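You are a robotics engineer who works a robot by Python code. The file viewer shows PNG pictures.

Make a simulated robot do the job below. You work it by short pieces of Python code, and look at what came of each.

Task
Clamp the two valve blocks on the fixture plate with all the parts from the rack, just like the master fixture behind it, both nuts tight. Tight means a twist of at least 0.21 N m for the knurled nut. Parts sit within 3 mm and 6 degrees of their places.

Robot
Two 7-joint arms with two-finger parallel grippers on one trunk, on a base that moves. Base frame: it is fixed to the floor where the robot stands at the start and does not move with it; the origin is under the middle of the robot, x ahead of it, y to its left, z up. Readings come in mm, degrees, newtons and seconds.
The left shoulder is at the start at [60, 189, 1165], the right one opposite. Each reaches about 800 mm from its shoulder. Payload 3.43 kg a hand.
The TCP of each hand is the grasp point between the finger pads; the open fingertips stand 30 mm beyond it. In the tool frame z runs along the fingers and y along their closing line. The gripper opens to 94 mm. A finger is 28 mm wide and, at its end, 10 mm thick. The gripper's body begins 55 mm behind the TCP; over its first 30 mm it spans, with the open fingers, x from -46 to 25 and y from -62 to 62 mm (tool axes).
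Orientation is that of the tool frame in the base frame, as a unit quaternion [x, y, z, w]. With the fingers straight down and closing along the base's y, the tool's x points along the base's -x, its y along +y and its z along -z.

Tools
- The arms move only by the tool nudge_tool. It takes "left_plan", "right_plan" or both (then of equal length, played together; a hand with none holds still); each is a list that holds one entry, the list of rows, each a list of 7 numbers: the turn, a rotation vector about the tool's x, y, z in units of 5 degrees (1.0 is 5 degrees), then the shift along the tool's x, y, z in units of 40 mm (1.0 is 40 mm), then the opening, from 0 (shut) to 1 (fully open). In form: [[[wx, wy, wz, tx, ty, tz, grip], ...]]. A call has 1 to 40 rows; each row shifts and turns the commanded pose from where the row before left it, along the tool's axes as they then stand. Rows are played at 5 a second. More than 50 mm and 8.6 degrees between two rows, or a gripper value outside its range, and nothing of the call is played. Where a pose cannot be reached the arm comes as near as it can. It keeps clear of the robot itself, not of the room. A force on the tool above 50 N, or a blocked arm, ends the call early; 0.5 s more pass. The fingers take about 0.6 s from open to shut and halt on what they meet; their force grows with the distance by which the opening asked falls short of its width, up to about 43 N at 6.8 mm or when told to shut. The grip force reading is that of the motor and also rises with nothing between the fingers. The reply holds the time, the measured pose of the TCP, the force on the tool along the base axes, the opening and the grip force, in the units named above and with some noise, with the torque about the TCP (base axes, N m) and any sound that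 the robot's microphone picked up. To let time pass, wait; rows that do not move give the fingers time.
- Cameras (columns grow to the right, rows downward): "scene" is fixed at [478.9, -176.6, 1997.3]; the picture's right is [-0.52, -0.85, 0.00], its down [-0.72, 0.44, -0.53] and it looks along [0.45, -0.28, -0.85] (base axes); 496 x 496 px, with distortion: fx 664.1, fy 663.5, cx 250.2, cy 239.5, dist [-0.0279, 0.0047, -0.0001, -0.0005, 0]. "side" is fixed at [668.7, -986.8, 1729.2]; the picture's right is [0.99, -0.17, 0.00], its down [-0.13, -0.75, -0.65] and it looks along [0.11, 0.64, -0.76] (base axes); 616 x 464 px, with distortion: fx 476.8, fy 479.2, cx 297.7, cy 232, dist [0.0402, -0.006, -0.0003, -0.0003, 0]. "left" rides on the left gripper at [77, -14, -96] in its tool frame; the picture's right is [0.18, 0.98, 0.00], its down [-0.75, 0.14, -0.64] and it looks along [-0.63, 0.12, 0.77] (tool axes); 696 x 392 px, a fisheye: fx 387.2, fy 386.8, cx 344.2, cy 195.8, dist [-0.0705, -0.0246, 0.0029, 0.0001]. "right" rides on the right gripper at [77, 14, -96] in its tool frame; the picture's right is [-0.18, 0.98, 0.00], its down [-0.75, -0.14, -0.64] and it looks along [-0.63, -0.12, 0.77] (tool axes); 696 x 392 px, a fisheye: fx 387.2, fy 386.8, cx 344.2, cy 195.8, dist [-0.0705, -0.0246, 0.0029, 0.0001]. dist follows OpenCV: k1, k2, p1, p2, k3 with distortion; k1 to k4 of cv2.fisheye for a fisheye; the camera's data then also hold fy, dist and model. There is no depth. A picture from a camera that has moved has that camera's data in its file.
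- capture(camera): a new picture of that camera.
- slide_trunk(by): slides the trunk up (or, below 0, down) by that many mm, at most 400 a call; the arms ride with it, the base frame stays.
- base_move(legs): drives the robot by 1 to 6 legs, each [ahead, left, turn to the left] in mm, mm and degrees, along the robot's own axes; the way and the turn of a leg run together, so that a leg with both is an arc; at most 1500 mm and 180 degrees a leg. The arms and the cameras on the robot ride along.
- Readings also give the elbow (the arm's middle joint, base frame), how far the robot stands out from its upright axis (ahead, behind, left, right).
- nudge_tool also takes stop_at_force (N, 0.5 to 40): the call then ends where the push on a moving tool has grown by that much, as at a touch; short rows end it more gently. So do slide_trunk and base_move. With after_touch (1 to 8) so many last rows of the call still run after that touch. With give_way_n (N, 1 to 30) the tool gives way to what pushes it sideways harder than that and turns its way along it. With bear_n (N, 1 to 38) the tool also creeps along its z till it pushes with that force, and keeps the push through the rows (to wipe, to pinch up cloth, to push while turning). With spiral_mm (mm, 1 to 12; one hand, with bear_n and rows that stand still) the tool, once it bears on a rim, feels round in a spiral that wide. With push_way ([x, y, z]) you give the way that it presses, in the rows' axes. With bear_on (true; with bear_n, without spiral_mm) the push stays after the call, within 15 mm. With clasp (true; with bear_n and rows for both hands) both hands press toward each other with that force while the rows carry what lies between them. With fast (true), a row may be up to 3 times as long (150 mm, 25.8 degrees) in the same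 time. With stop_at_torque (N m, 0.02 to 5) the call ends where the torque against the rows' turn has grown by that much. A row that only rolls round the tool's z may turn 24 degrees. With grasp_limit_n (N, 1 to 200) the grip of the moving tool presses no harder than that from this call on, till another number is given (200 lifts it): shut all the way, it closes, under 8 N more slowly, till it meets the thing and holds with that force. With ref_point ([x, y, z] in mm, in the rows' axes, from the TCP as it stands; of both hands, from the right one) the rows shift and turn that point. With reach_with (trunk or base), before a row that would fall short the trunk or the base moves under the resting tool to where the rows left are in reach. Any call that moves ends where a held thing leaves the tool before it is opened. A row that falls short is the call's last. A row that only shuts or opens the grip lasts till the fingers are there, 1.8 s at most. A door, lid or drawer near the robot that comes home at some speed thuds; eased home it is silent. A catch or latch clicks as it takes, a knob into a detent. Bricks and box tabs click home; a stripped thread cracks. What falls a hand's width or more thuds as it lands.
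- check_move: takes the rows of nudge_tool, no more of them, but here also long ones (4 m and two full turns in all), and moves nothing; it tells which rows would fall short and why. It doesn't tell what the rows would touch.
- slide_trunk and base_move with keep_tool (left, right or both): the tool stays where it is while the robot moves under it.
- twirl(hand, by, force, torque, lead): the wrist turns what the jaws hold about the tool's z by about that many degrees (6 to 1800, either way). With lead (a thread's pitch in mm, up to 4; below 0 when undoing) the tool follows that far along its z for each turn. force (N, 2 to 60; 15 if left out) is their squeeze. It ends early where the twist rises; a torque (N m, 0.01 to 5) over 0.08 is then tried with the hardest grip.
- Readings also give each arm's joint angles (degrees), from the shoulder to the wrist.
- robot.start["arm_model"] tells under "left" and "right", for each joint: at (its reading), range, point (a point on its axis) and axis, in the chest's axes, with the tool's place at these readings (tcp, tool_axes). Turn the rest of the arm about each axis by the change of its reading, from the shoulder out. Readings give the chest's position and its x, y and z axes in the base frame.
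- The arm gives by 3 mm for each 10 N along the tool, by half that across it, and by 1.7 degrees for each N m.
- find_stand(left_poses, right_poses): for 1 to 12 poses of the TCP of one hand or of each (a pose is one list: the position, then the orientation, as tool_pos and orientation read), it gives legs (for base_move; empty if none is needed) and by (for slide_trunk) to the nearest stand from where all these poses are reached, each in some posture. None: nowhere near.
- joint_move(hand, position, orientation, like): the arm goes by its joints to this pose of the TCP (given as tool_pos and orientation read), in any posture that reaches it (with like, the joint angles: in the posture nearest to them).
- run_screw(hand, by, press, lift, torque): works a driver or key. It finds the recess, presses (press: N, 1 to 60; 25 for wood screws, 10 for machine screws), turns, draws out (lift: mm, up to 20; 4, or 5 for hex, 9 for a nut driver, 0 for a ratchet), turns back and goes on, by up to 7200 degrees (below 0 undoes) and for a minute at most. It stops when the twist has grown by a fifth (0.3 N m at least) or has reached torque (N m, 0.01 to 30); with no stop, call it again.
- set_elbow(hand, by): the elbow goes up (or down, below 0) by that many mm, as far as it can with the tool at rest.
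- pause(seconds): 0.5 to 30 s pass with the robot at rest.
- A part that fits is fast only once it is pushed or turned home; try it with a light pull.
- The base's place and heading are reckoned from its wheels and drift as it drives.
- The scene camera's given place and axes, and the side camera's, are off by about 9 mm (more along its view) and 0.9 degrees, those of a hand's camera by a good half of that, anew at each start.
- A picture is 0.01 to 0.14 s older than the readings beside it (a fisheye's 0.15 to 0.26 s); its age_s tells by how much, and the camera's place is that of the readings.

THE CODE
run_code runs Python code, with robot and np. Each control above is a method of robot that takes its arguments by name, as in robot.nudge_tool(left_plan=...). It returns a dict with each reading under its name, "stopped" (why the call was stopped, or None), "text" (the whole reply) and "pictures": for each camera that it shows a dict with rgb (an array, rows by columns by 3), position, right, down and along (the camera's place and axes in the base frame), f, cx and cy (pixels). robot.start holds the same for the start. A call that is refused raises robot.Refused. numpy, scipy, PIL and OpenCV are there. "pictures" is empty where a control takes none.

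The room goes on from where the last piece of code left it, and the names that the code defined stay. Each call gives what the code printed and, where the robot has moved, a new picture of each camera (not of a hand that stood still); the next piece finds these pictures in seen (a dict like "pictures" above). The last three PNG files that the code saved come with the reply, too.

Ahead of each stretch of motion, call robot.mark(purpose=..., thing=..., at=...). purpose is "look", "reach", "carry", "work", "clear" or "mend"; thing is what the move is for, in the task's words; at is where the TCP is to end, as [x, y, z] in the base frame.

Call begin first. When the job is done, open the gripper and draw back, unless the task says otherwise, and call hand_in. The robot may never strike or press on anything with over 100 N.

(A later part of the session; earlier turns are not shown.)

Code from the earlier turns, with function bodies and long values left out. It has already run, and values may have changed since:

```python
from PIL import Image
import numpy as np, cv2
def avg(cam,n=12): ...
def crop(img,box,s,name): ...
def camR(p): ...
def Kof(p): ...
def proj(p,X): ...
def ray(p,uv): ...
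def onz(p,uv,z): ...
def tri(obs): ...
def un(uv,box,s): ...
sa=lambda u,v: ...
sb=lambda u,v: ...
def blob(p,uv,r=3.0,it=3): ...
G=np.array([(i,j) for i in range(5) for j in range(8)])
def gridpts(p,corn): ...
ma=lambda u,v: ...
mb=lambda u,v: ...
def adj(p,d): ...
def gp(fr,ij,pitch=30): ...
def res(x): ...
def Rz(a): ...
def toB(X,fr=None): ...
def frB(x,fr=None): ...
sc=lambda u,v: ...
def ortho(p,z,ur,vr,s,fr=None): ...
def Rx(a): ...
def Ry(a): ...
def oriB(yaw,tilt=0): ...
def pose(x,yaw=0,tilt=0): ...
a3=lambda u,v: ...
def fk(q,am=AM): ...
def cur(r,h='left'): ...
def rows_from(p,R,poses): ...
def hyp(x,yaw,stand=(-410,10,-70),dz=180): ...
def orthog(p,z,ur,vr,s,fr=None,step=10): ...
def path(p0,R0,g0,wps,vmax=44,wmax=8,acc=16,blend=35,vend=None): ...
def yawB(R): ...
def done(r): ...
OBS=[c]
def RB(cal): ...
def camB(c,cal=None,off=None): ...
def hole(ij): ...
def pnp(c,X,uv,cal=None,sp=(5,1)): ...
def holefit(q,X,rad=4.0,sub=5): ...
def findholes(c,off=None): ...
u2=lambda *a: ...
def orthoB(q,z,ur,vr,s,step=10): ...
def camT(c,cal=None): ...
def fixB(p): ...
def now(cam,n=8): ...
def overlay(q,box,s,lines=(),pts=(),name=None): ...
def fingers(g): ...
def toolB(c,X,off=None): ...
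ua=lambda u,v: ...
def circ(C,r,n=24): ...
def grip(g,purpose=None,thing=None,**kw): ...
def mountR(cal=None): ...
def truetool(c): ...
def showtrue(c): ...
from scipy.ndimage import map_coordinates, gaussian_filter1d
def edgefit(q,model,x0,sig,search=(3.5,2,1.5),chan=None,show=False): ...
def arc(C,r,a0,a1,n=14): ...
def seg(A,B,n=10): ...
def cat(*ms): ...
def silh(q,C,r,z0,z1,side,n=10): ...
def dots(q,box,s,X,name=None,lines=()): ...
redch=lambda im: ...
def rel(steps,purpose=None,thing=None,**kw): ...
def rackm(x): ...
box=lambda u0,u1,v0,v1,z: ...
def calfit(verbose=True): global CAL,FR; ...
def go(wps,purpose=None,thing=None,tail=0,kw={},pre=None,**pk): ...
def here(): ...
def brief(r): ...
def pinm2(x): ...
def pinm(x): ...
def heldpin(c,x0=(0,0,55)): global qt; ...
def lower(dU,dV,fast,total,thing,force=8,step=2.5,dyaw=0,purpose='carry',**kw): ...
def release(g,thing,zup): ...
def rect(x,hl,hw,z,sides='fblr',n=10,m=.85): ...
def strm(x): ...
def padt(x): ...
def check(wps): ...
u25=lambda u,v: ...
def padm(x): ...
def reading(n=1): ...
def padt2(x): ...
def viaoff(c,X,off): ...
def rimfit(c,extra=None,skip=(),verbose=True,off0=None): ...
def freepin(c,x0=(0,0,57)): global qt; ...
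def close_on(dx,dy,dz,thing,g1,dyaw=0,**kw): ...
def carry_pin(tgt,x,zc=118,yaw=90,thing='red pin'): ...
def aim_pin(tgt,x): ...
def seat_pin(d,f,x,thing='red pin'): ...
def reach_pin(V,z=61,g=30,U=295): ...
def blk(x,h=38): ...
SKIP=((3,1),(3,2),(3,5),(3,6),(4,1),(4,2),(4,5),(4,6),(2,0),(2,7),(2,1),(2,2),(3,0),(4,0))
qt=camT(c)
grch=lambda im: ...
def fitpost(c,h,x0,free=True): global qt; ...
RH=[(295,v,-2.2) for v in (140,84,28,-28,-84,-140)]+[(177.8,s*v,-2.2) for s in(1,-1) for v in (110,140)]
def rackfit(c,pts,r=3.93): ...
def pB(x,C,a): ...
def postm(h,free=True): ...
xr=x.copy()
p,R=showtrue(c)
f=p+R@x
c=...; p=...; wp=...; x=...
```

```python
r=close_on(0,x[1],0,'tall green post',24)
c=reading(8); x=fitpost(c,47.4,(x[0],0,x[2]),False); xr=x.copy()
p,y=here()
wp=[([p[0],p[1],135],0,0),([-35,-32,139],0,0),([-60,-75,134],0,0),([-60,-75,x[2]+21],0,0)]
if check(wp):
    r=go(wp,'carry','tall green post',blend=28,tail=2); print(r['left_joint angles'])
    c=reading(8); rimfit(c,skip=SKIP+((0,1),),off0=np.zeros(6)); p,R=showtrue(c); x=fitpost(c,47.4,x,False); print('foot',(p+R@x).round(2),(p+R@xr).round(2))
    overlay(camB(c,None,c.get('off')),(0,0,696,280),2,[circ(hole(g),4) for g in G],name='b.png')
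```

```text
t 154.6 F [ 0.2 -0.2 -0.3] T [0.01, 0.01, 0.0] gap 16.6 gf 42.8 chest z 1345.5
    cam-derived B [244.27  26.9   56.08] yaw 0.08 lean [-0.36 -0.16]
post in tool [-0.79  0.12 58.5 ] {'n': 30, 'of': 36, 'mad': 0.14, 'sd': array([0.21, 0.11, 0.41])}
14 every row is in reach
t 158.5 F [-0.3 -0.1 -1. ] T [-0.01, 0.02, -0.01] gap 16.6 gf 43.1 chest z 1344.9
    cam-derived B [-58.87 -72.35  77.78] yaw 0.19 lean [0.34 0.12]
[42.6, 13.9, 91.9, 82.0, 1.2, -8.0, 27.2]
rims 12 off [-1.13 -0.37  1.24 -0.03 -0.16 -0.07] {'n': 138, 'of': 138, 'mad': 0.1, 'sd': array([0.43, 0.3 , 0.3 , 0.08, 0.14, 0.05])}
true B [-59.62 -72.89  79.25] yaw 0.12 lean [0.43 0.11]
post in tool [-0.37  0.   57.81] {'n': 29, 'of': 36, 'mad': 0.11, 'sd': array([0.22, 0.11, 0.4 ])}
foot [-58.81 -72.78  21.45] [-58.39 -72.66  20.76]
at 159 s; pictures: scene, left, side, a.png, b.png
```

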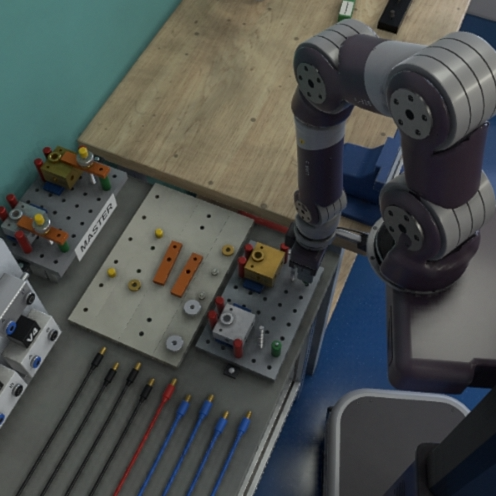

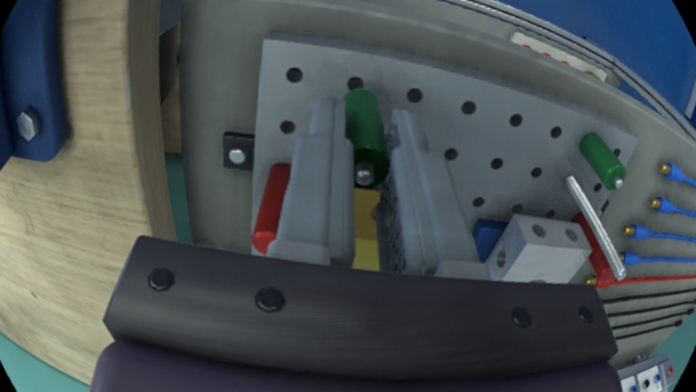

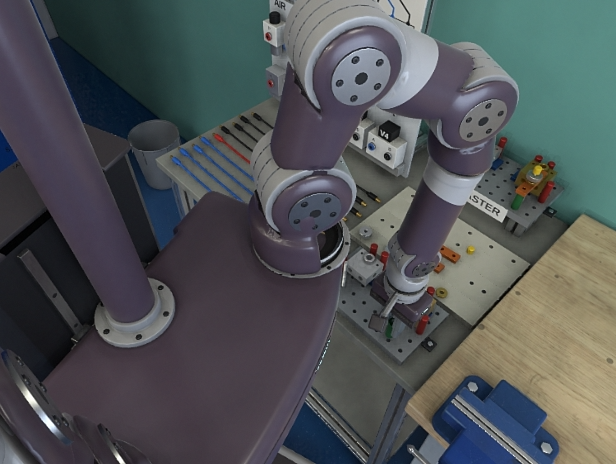

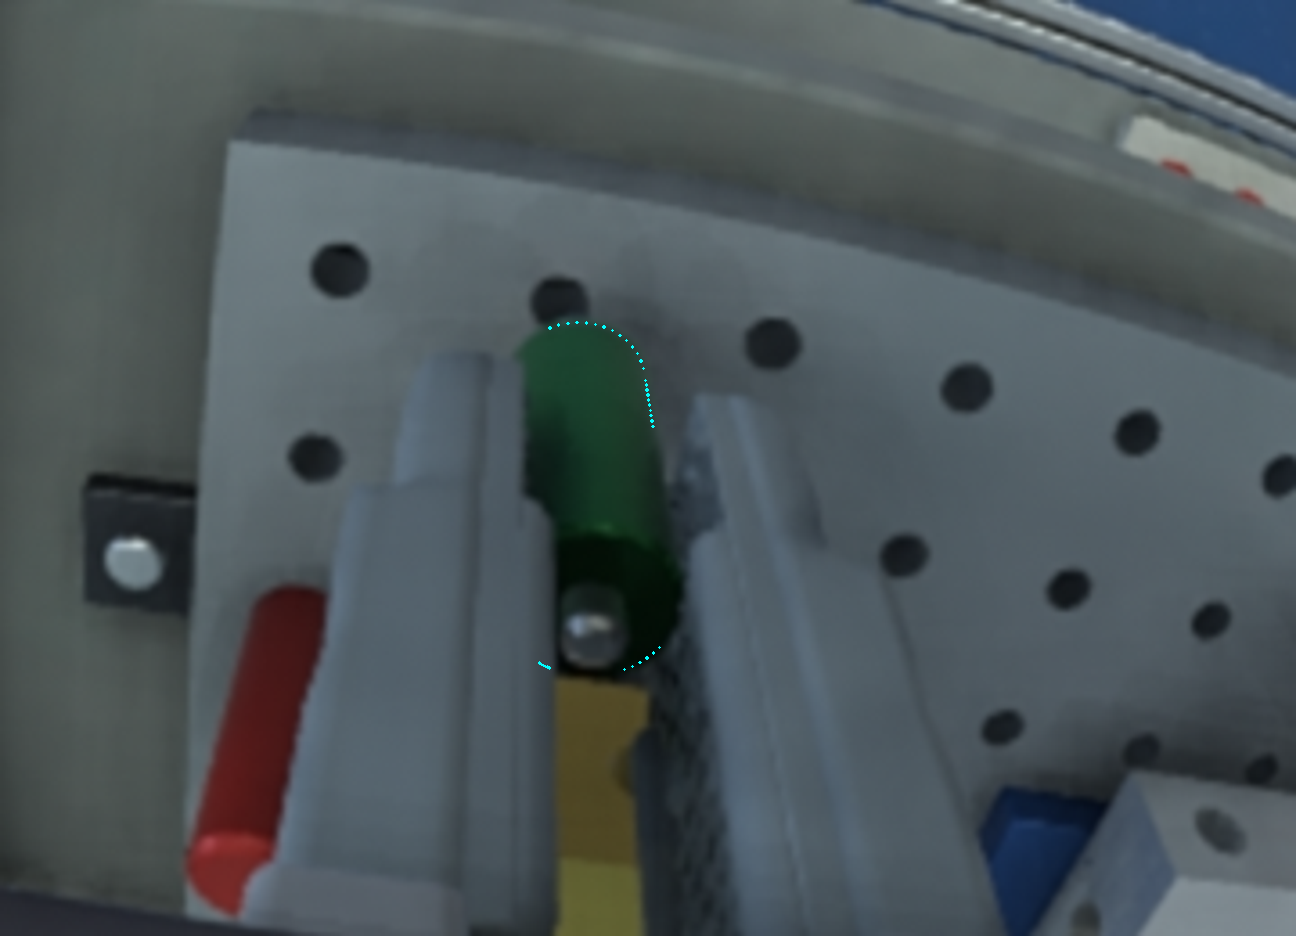

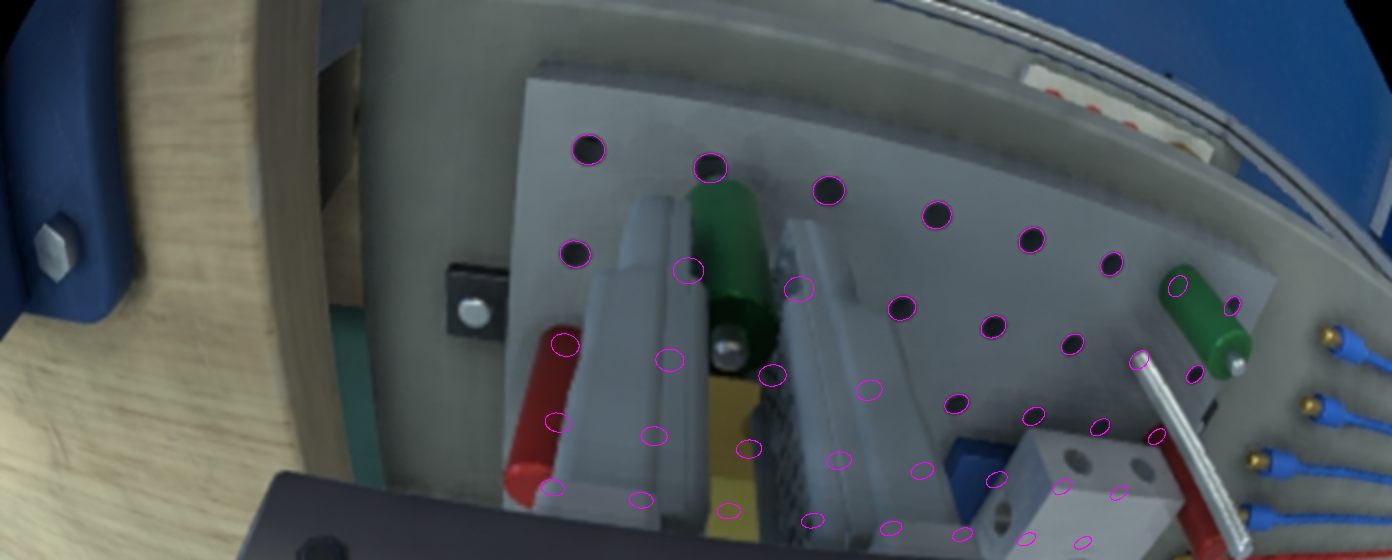

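```python
off=c['off'].copy()
r=lower(-1.3,-2.2,2,26,'tall green post',force=10)
c=reading(8); rimfit(c,skip=SKIP+((0,1),),off0=off); p,R=showtrue(c); x=fitpost(c,47.4,x,False); f=p+R@x; print('foot',f.round(2))
```

```text
t 161.3 F [-1.6  0.6  1.1] T [0.03, 0.08, 0.01] gap 16.6 gf 43.0 chest z 1344.9
    ["stopped in row 11 (left hand): the force on the tool changed by as much as was asked; the commanded pose now lies on the row's line, as far along as the tool got"]
    cam-derived B [-60.58 -74.24  58.1 ] yaw 0.16 lean [0.11 0.21]
rims 11 off [-0.66  0.01 -0.5  -0.21 -0.34 -0.06] {'n': 123, 'of': 126, 'mad': 0.09, 'sd': array([0.34, 0.26, 0.27, 0.08, 0.12, 0.05])}
true B [-60.59 -74.68  58.  ] yaw 0.10 lean [0.38 0.02]
post in tool [-0.22 -0.15 57.52] {'n': 30, 'of': 36, 'mad': 0.23, 'sd': array([0.2 , 0.11, 0.38])}
foot [-59.99 -74.8    0.48]
at 161 s; pictures: scene, left, side, a.png
```

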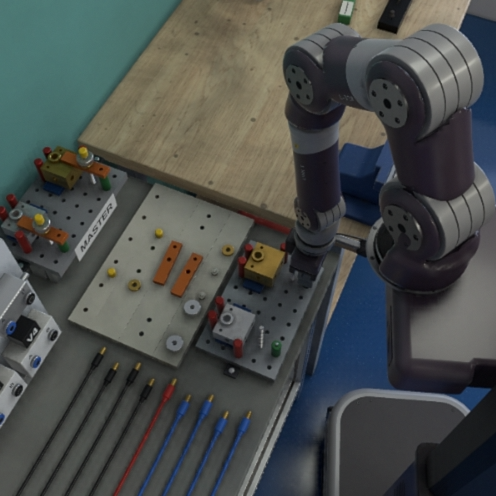

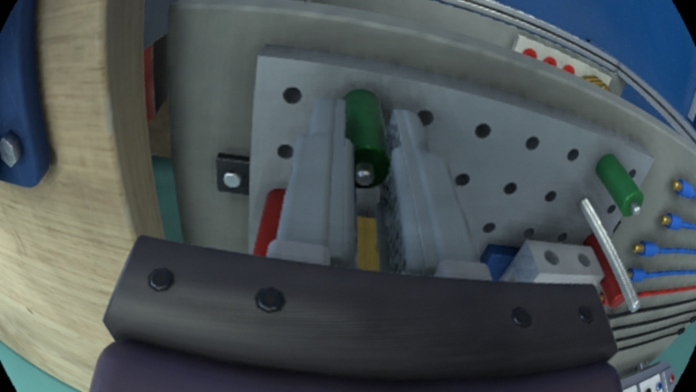

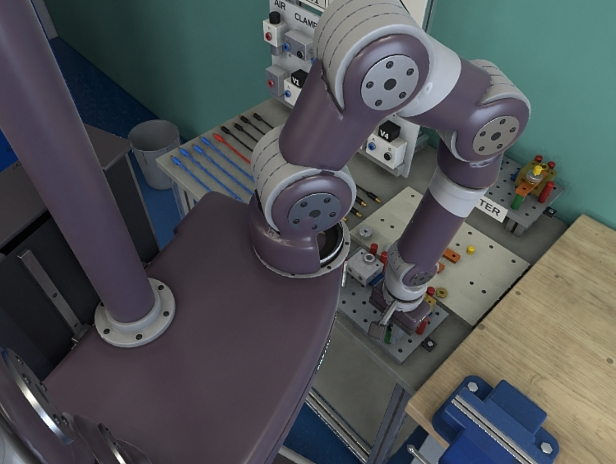

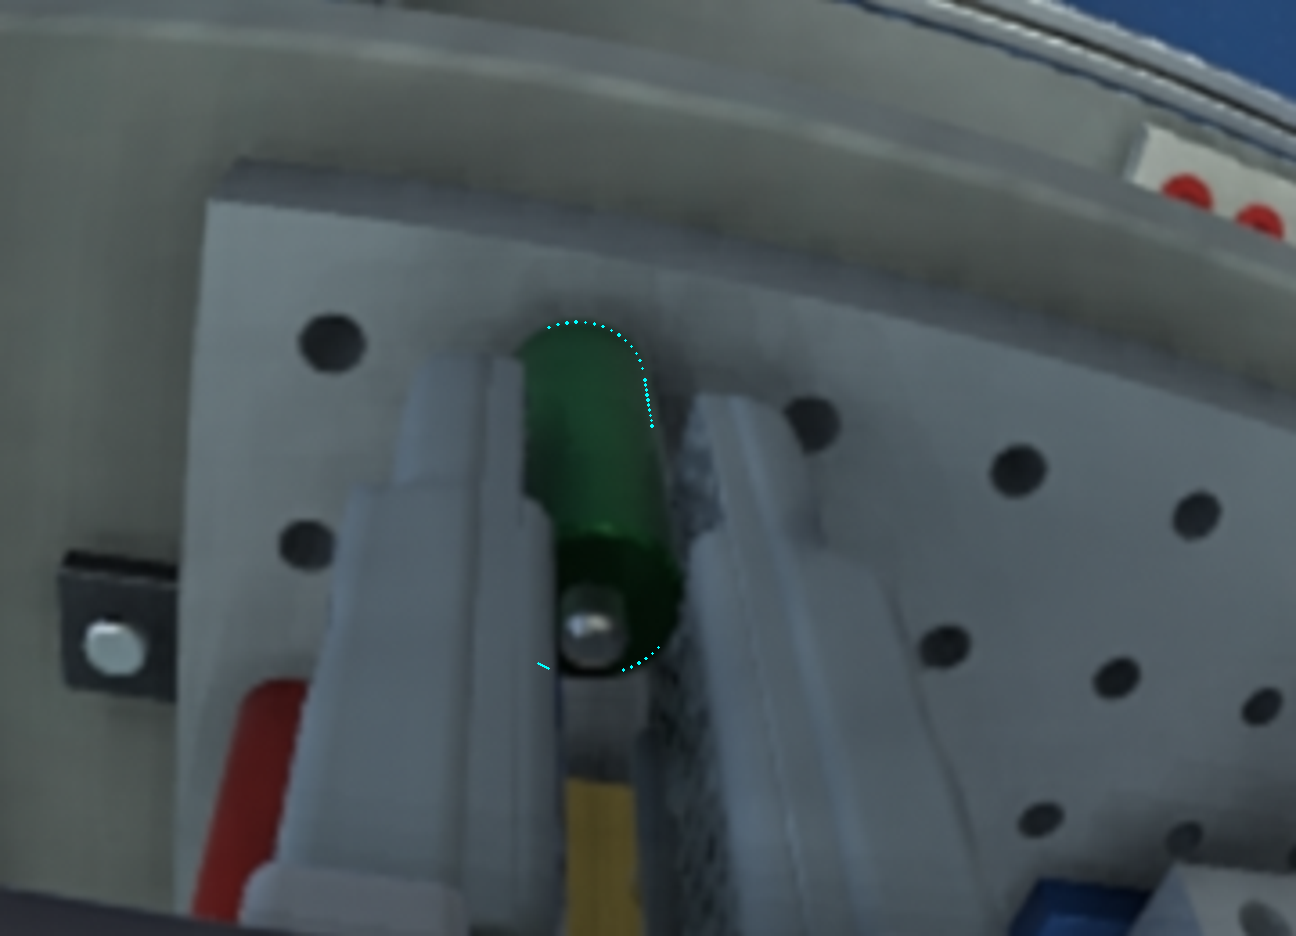

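```python
SKIP=SKIP+((0,1),(0,6))
p,y=release(30,'tall green post',138)
for mid in [([70,-35,135],15,32),([90,-28,130],10,32),([50,-40,138],30,32)]:
    wp=[([p[0],p[1],142],0,30),mid,([155,-6,95],90,33),([155,-6,55],90,33)]
    if check(wp):
        r=go(wp,'reach','strap',blend=25,tail=2); print(r['left_joint angles'])
        c=reading(8); q=camB(c)
        overlay(q,(140,0,640,280),2.8,[box(144.4,166.4,-46.7,47.3,7.8),circ((155.4,-4.6,7.8),4.7),circ((155.5,-34.9,7.8),4),circ((200.7,-13.6,7.8),4.7),circ((203.9,-43.5,7.8),4)],name='a.png')
        break
```

```text
t 161.9 F [0.2 1.  0.1] T [0.0, 0.03, 0.01] gap 30.3 gf 0.1 chest z 1345.0
    cam-derived B [-60.2  -75.09  58.33] yaw 0.12 lean [0.28 0.2 ]
19 every row is in reach
t 166.8 F [ 0.8 -0.4  0.1] T [-0.02, 0.0, 0.02] gap 32.4 gf 0.1 chest z 1349.6
    cam-derived B [153.94  -7.31  55.06] yaw 89.75 lean [-0.22 -0.07]
[68.3, 73.1, 5.9, 95.8, 2.2, 5.3, 90.1]
at 167 s; pictures: scene, left, side, a.png
```

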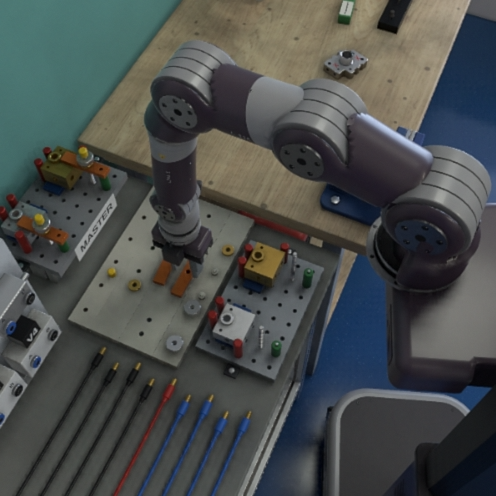

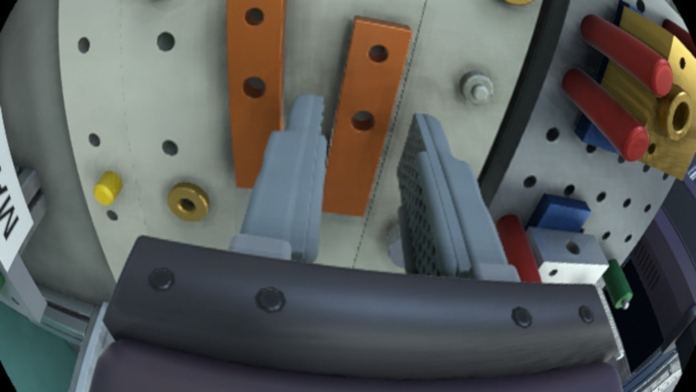

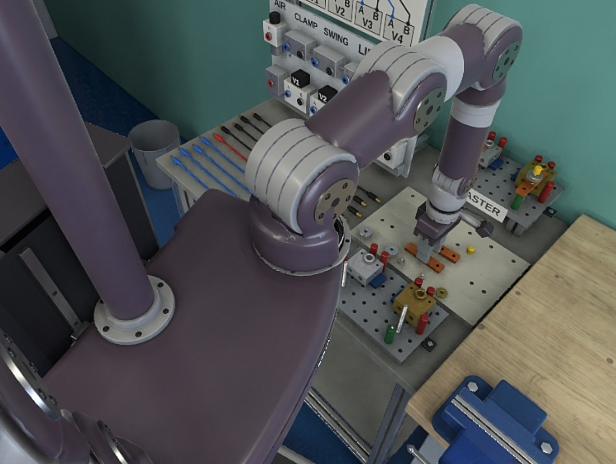

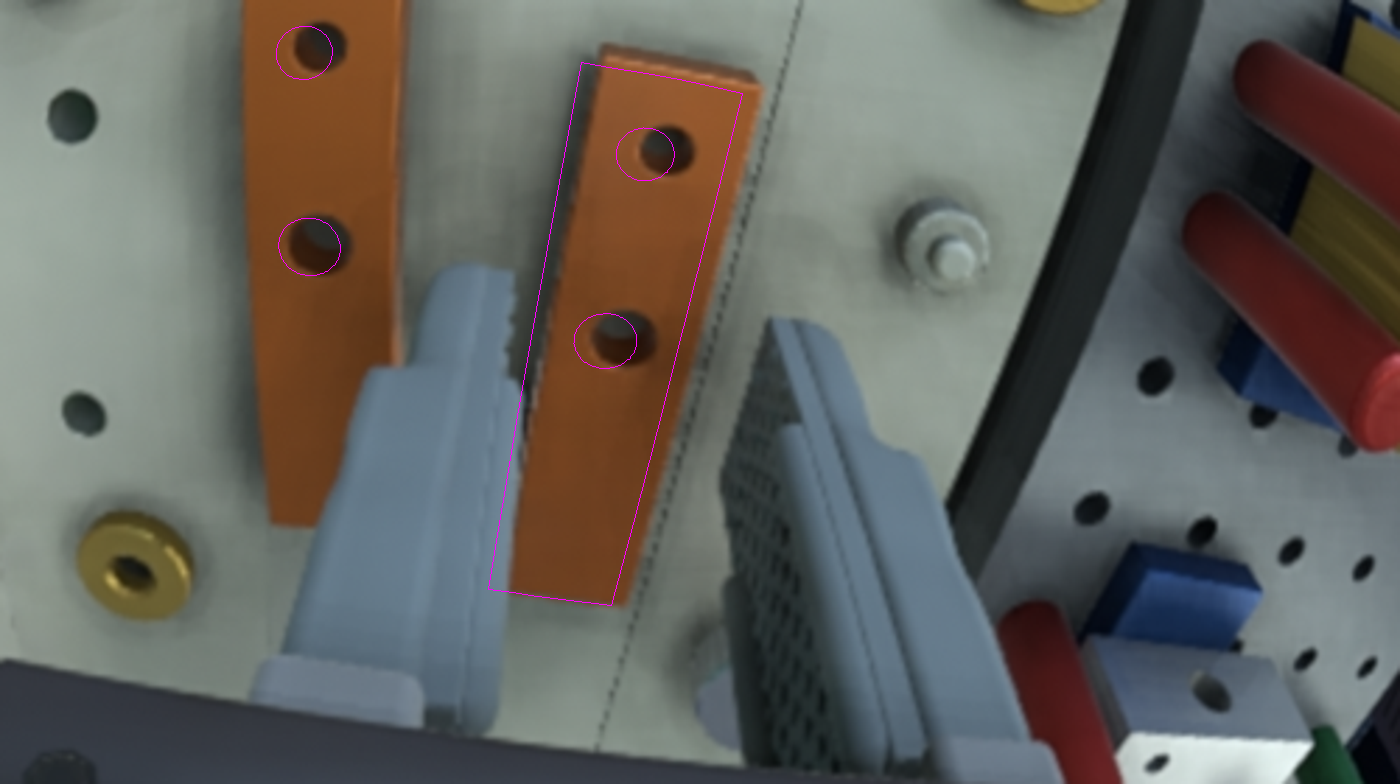

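```python
RH=RH+[(245,28,-2.2),(245,-28,-2.2)]
def locate(c,extra=None,verbose=True,rot=.25):
    g=c['pic']['rgb'].astype(float); sm=lambda u: np.stack([map_coordinates(g[...,k],[u[:,1],u[:,0]],order=1,mode='nearest') for k in range(3)],-1)
    H=np.array([hole(a) for a in G if tuple(a) not in ((1,1),(1,6))+tuple(SKIP)]+[np.array(h,float) for h in RH])
    ring=lambda r: (H[:,None]+arc((0,0,0),r,0,330,12)[0][None]).reshape(-1,3)
    Xi,Xo=ring(2.2),ring(6.2)
    def test(off):
        q=camB(c,None,off); ui,uo=proj(q,Xi),proj(q,Xo); I,O=sm(ui),sm(uo)
        ins=(uo[:,0]>0)&(uo[:,1]>0)&(uo[:,0]<695)&(uo[:,1]<300)
        ok=ins&(I.mean(1)<.68*O.mean(1))&((O.max(1)-O.min(1))<.28*O.mean(1))&((I.max(1)-I.min(1))<30)
        return ok.reshape(-1,12)
    cands=[np.array([a,b,z,0,0,0.]) for a in np.arange(-3,3.1,1.5) for b in np.arange(-3,3.1,1.5) for z in (-1.5,0,1.5)]
    off=max(cands,key=lambda o:(lambda k:(k.sum(1)*(k.sum(1)>=9)).sum()-.3*np.linalg.norm(o))(test(o)))
    for it in range(2):
        ok=test(off); ms=[(lambda m:(m[0][k],m[1][k]))(arc(h,3.93,0,330,12)) for h,k in zip(H,ok) if k.sum()>=9]; nh=len(ms)
        if extra is not None: ms.append(extra)
        if not ms: print('no holes'); c['off']=np.zeros(6); return truetool(c)
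        X,T=cat(*ms); o0=np.r_[off[:3],0,0,0]
        f=lambda x:(viaoff(c,X,x),T)
        off,inf=edgefit(camB(c),f,o0 if it==0 else off,[3,3,3,rot,rot,rot],search=(3,2,1.5) if it==0 else (1.5,),chan=lambda im: im.mean(2))
    c['off']=off
    if verbose: print('rims',nh,'off',off.round(2),inf); showtrue(c)
    return truetool(c)
p,R=locate(c); q=camB(c,None,c['off'])
def strapB(x):
    Rm=Rz(x[2]); C=np.array([x[0],x[1],7.8]); f=lambda a,b: C+Rm@[a,b,0]
    return cat(arc(f(0,0),x[3],0,330,12),arc(f(0,-30),x[4],0,330,12),seg(f(x[5],-40),f(x[5],20)),seg(f(-x[5],-40),f(-x[5],10)),seg(f(-8,x[6]),f(4,x[6]),5))
xs,inf=edgefit(q,strapB,[155.4,-4.6,0,4.7,3.8,11,52],[2,2,2,1,1,1,2]); print(xs.round(2),inf, 'hole in tool',(([xs[0],xs[1],7.8]-p)@R).round(2))
dots(q,(280,0,460,230),5,strapB(xs)[0],'a.png')
```

```text
rims 13 off [ 1.41  1.79 -2.93  0.03 -0.02 -0.06] {'n': 141, 'of': 153, 'mad': 0.26, 'sd': array([0.19, 0.25, 0.17, 0.09, 0.04, 0.03])}
true B [155.52  -5.48  51.98] yaw 89.69 lean [-0.26 -0.02]
[154.85  -5.17  -0.23   4.65   3.58  10.72  51.67] {'n': 47, 'of': 49, 'mad': 0.23, 'sd': array([0.06, 0.06, 0.14, 0.07, 0.05, 0.05, 0.15])} hole in tool [-0.32  0.47 44.18]
at 167 s; pictures: a.png
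```

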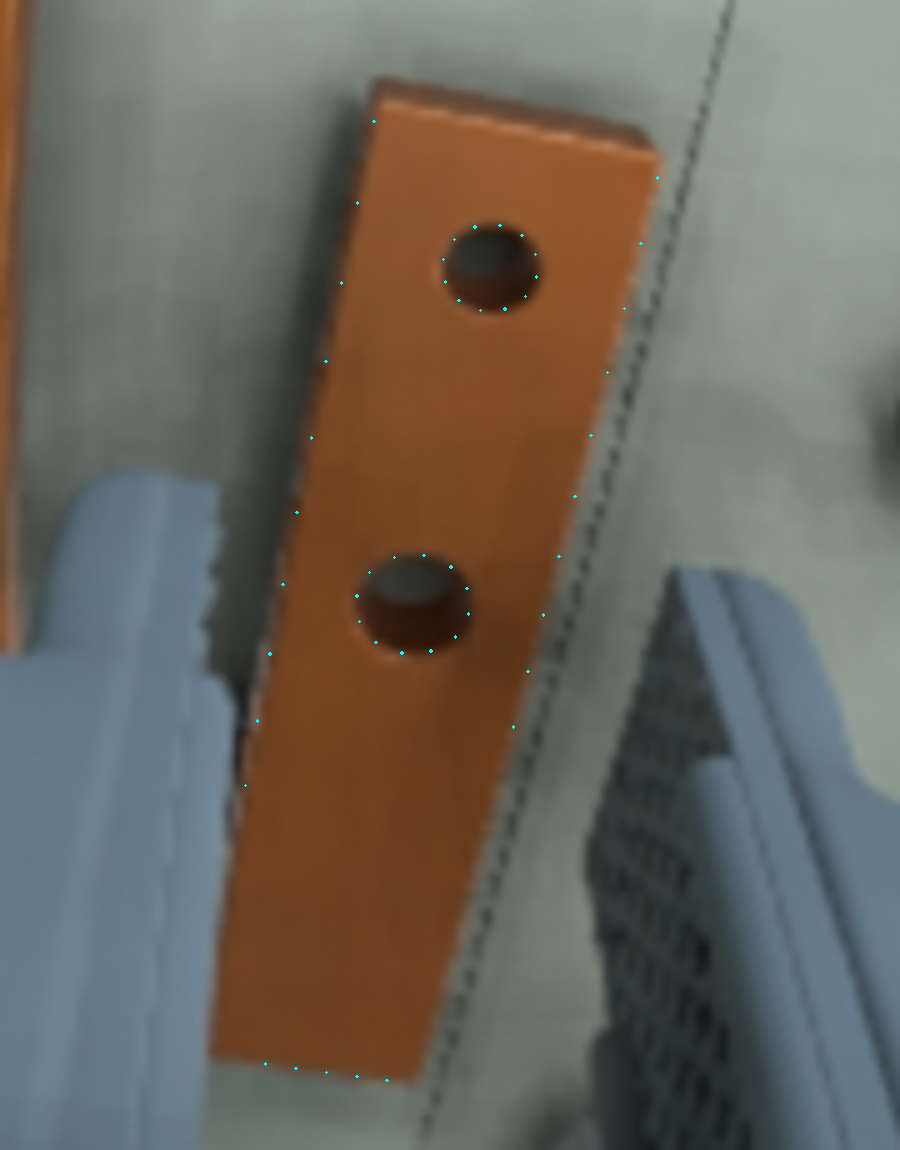

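```python
r=lower(-.5,.3,17,21.5,'strap',force=6,purpose='reach')
r=grip(0)
def strapT(x):
    Rm=Rz(x[2]); C=np.array([x[0],x[1],x[3]]); f=lambda a,b: C+Rm@[a,b,0]
    return cat(arc(f(0,0),4.65,0,330,12),arc(f(30,0),3.58,0,330,12),seg(f(19,10.72),f(40,10.72),7),seg(f(19,-10.72),f(40,-10.72),7),seg(f(-51.67,-1),f(-51.67,8),5))
def fitstrap(c,x0):
    global qt
    qt=camT(c); x,inf=edgefit(qt,strapT,x0,[3,1,2,2],search=(5,2.5,1.5)); print('strap in tool',x.round(2),inf); dots(qt,(200,0,560,280),3.6,strapT(x)[0],'a.png'); return x
c=reading(8); x=fitstrap(c,[0,0,0,22.7]); locate(c)
```

```text
t 168.5 F [-0.5  0.3 -0.4] T [-0.01, 0.0, 0.01] gap 32.4 gf 0.0 chest z 1349.6
    cam-derived B [153.14  -7.34  31.61] yaw 89.83 lean [-0.33 -0.06]
t 169.1 F [0.1 0.  0.4] T [0.06, 0.01, 0.01] gap 20.9 gf 42.9 chest z 1349.6
    cam-derived B [152.92  -7.08  31.57] yaw 89.83 lean [-0.4  -0.02]
strap in tool [-1.37  0.1  -0.22 23.88] {'n': 30, 'of': 43, 'mad': 0.19, 'sd': array([0.13, 0.1 , 0.18, 0.23])}
rims 14 off [ 0.28  0.97  0.51 -0.1  -0.12 -0.1 ] {'n': 152, 'of': 162, 'mad': 0.23, 'sd': array([0.17, 0.17, 0.11, 0.06, 0.03, 0.03])}
true B [153.55  -6.27  31.74] yaw 89.73 lean [-0.35 -0.1 ]
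at 169 s; pictures: scene, left, side, a.png
```

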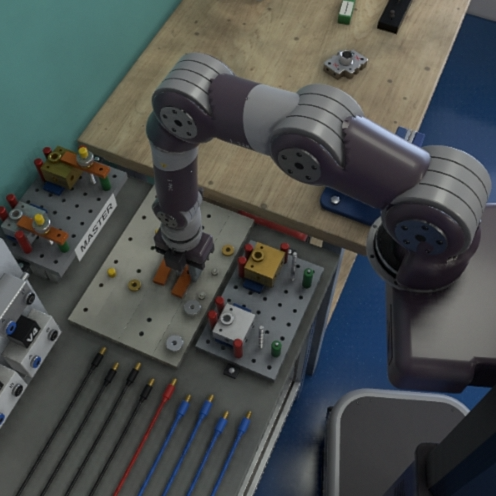

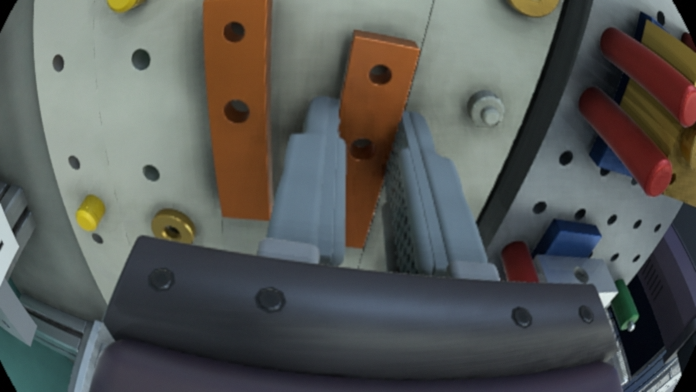

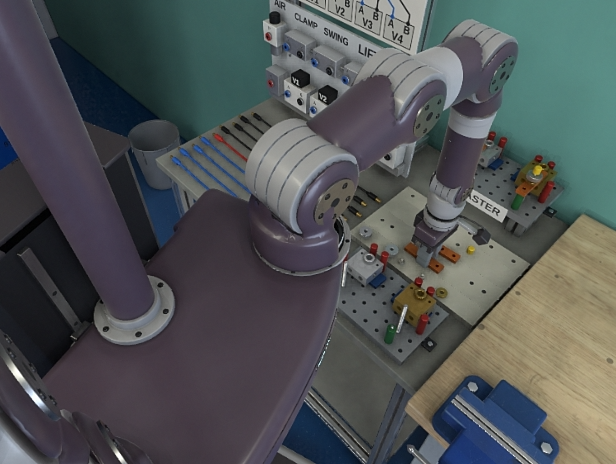

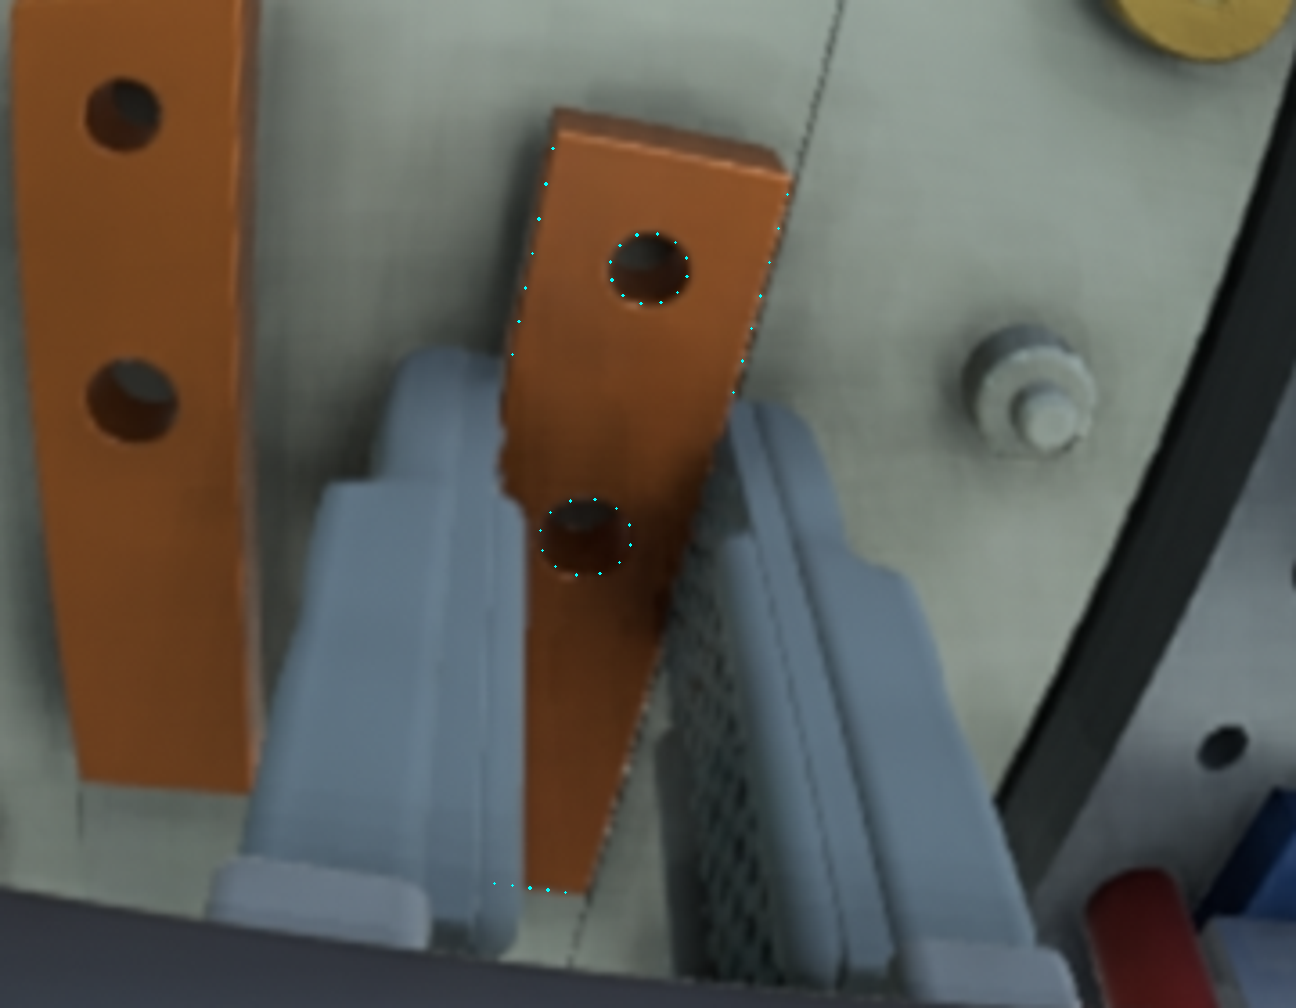

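```python
xr=x.copy(); p,y=here()
for mid in [([110,20,135],40,0),([130,10,130],20,0),([80,30,138],50,0)]:
    wp=[([p[0],p[1],80],90,0),mid,([-30.5,75,138],0,0),([-30.5,75,127],0,0)]
    if check(wp):
        r=go(wp,'carry','strap',blend=28,tail=2); print(r['left_joint angles'])
        c=reading(8); p,R=locate(c); x=fitstrap(c,x)
        print('hole bottom',(p+R@[x[0],x[1],x[3]+10]).round(2),'heel',(p+R@[x[0]+30,x[1]+30*np.radians(x[2]),x[3]+10]).round(2))
        overlay(camB(c,None,c.get('off')),(100,0,620,280),2.6,[circ(hole(g),4) for g in G]+[circ((-30,75,84),4),circ((-30,-75,96),4),circ((-60,75,36),9)],name='b.png')
        break
```

```text
17 every row is in reach
t 173.0 F [ 0.3  0.1 -1.6] T [-0.02, 0.0, 0.0] gap 20.9 gf 42.8 chest z 1348.9
    cam-derived B [-31.56  74.77 126.27] yaw 0.35 lean [ 0.18 -0.26]
[89.9, 48.5, 28.0, 128.8, -0.9, -25.5, -17.9]
rims 13 off [ 0.6   1.03  0.47 -0.02 -0.1  -0.04] {'n': 149, 'of': 149, 'mad': 0.12, 'sd': array([0.26, 0.39, 0.24, 0.09, 0.06, 0.03])}
true B [-30.64  75.66 126.93] yaw 0.31 lean [ 0.21 -0.26]
strap in tool [-1.39 -0.43  0.5  24.  ] {'n': 36, 'of': 43, 'mad': 0.24, 'sd': array([0.13, 0.12, 0.22, 0.23])}
hole bottom [-29.12  75.08  92.94] heel [-59.13  75.18  92.83]
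at 173 s; pictures: scene, left, side, a.png, b.png
```

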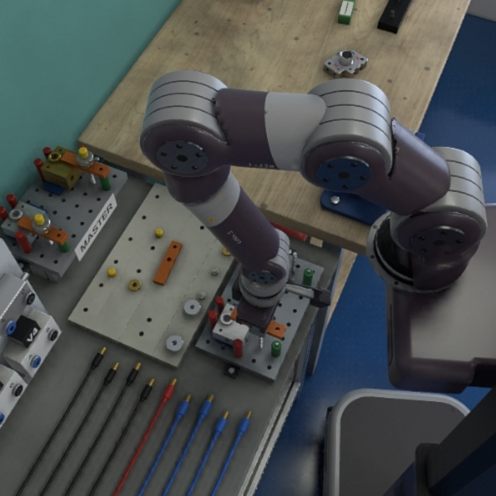

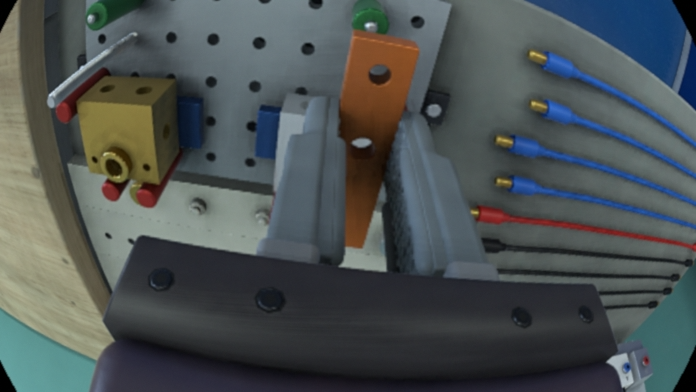

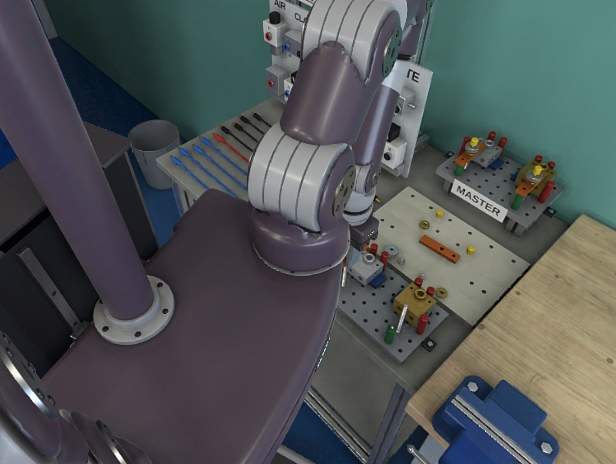

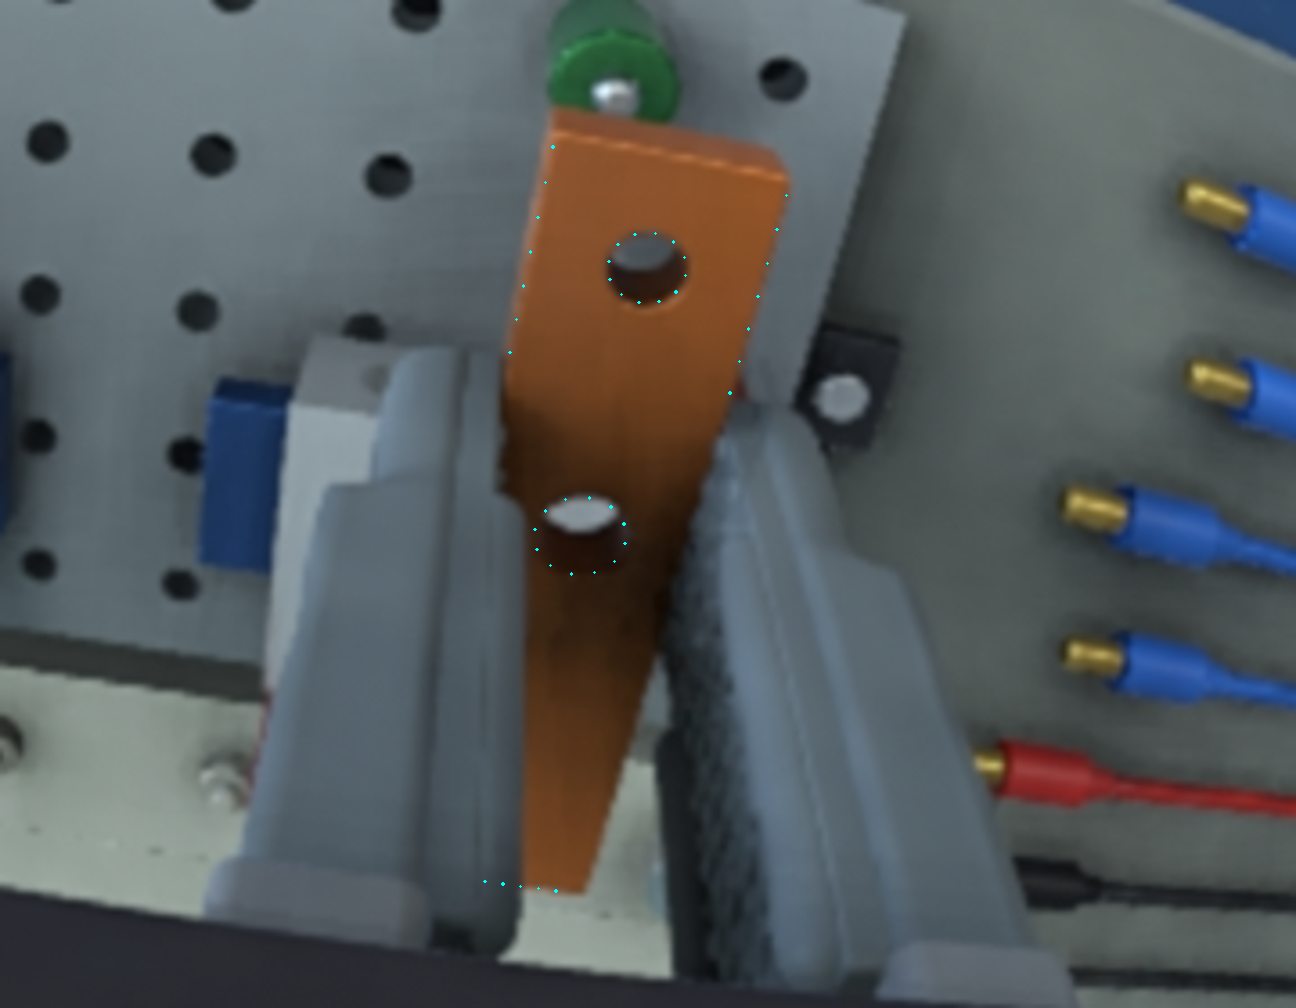

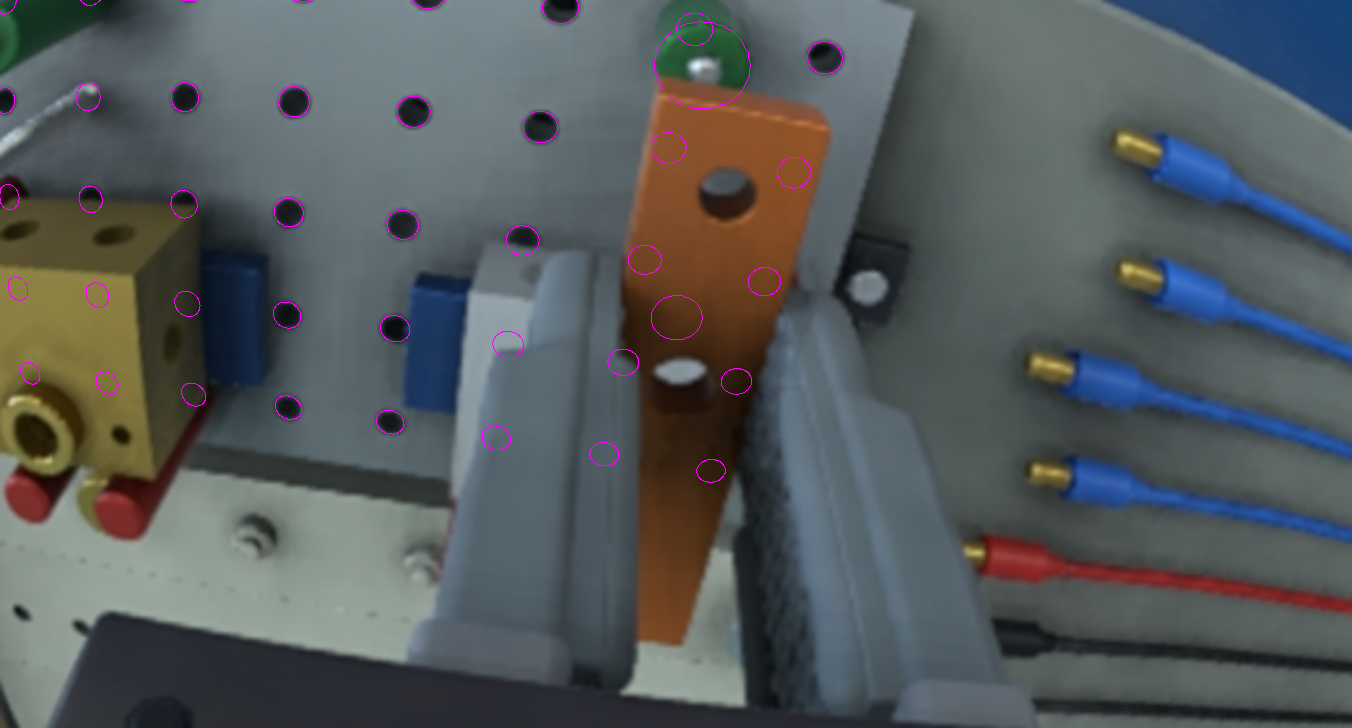

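```python
ims=[]
for k,V,h in ((6,75,84),(8,75,84),(13,75,84),(3,-75,96),(4,-75,96),(9,-75,96)):
    o_=OBS[k]; q=camB(o_,None,o_.get('off')); uv=proj(q,(-30,V,h))[0].round().astype(int)
    ims.append(np.array(overlay(q,(uv[0]-25,uv[1]-25,uv[0]+25,uv[1]+25),8,[circ((-30,V,h),3.2),circ((-30,V,h-1),4)])))
Image.fromarray(np.vstack([np.hstack(ims[:3]),np.hstack(ims[3:])])).save('b.png')
```

```text
at 173 s; pictures: b.png
```

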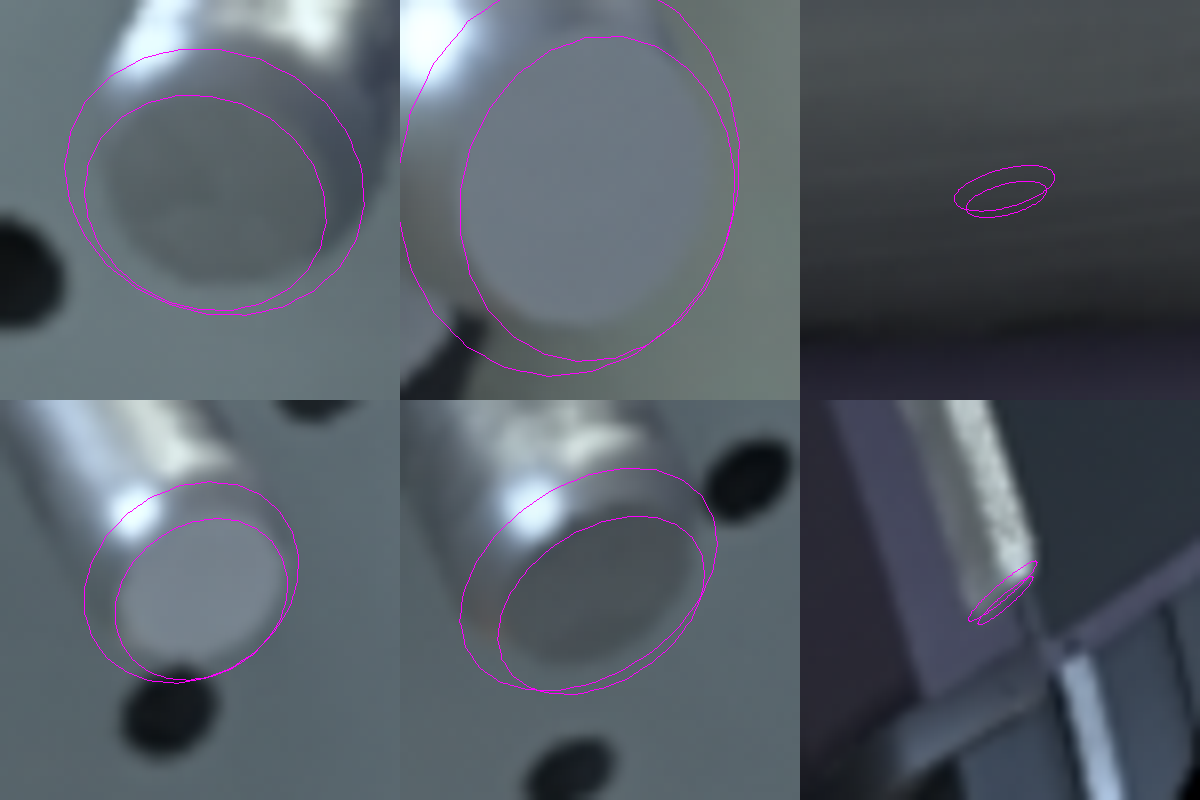

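```python
def thread(dU,dV,zs,thing,force=8,dyaw=0,**kw):
    return rel([(dU,dV,-z,dyaw) for z in zs],'carry',thing,stop_at_force=force,**kw)
r=thread(-.9,-.3,[1,5,8,10.5,13,17,22,27,32,37,42,46,49,52,54.5,57,59.5,62],'strap',dyaw=0)
c=reading(8); p,R=locate(c); x=fitstrap(c,x)
print('hole bottom',(p+R@[x[0],x[1],x[3]+10]).round(2),'heel',(p+R@[x[0]+30,x[1]+30*np.radians(x[2]),x[3]+10]).round(2))
```

```text
t 177.2 F [-0.7 -0.4  0.2] T [-0.03, 0.0, -0.03] gap 20.9 gf 42.9 chest z 1349.0
    ["stopped in row 18 (left hand): the force on the tool changed by as much as was asked; the commanded pose now lies on the row's line, as far along as the tool got"]
    cam-derived B [-30.75  74.55  70.28] yaw 0.35 lean [ 0.07 -0.42]
rims 18 off [-0.51  0.51 -0.22  0.14 -0.12 -0.  ] {'n': 208, 'of': 208, 'mad': 0.12, 'sd': array([0.14, 0.2 , 0.11, 0.06, 0.04, 0.03])}
true B [-30.98  75.27  70.32] yaw 0.35 lean [ 0.12 -0.26]
strap in tool [-1.48 -0.21  0.17 24.07] {'n': 33, 'of': 43, 'mad': 0.2, 'sd': array([0.13, 0.11, 0.2 , 0.23])}
hole bottom [-29.42  74.91  36.26] heel [-59.42  74.82  36.2 ]
at 177 s; pictures: scene, left, side, a.png
```

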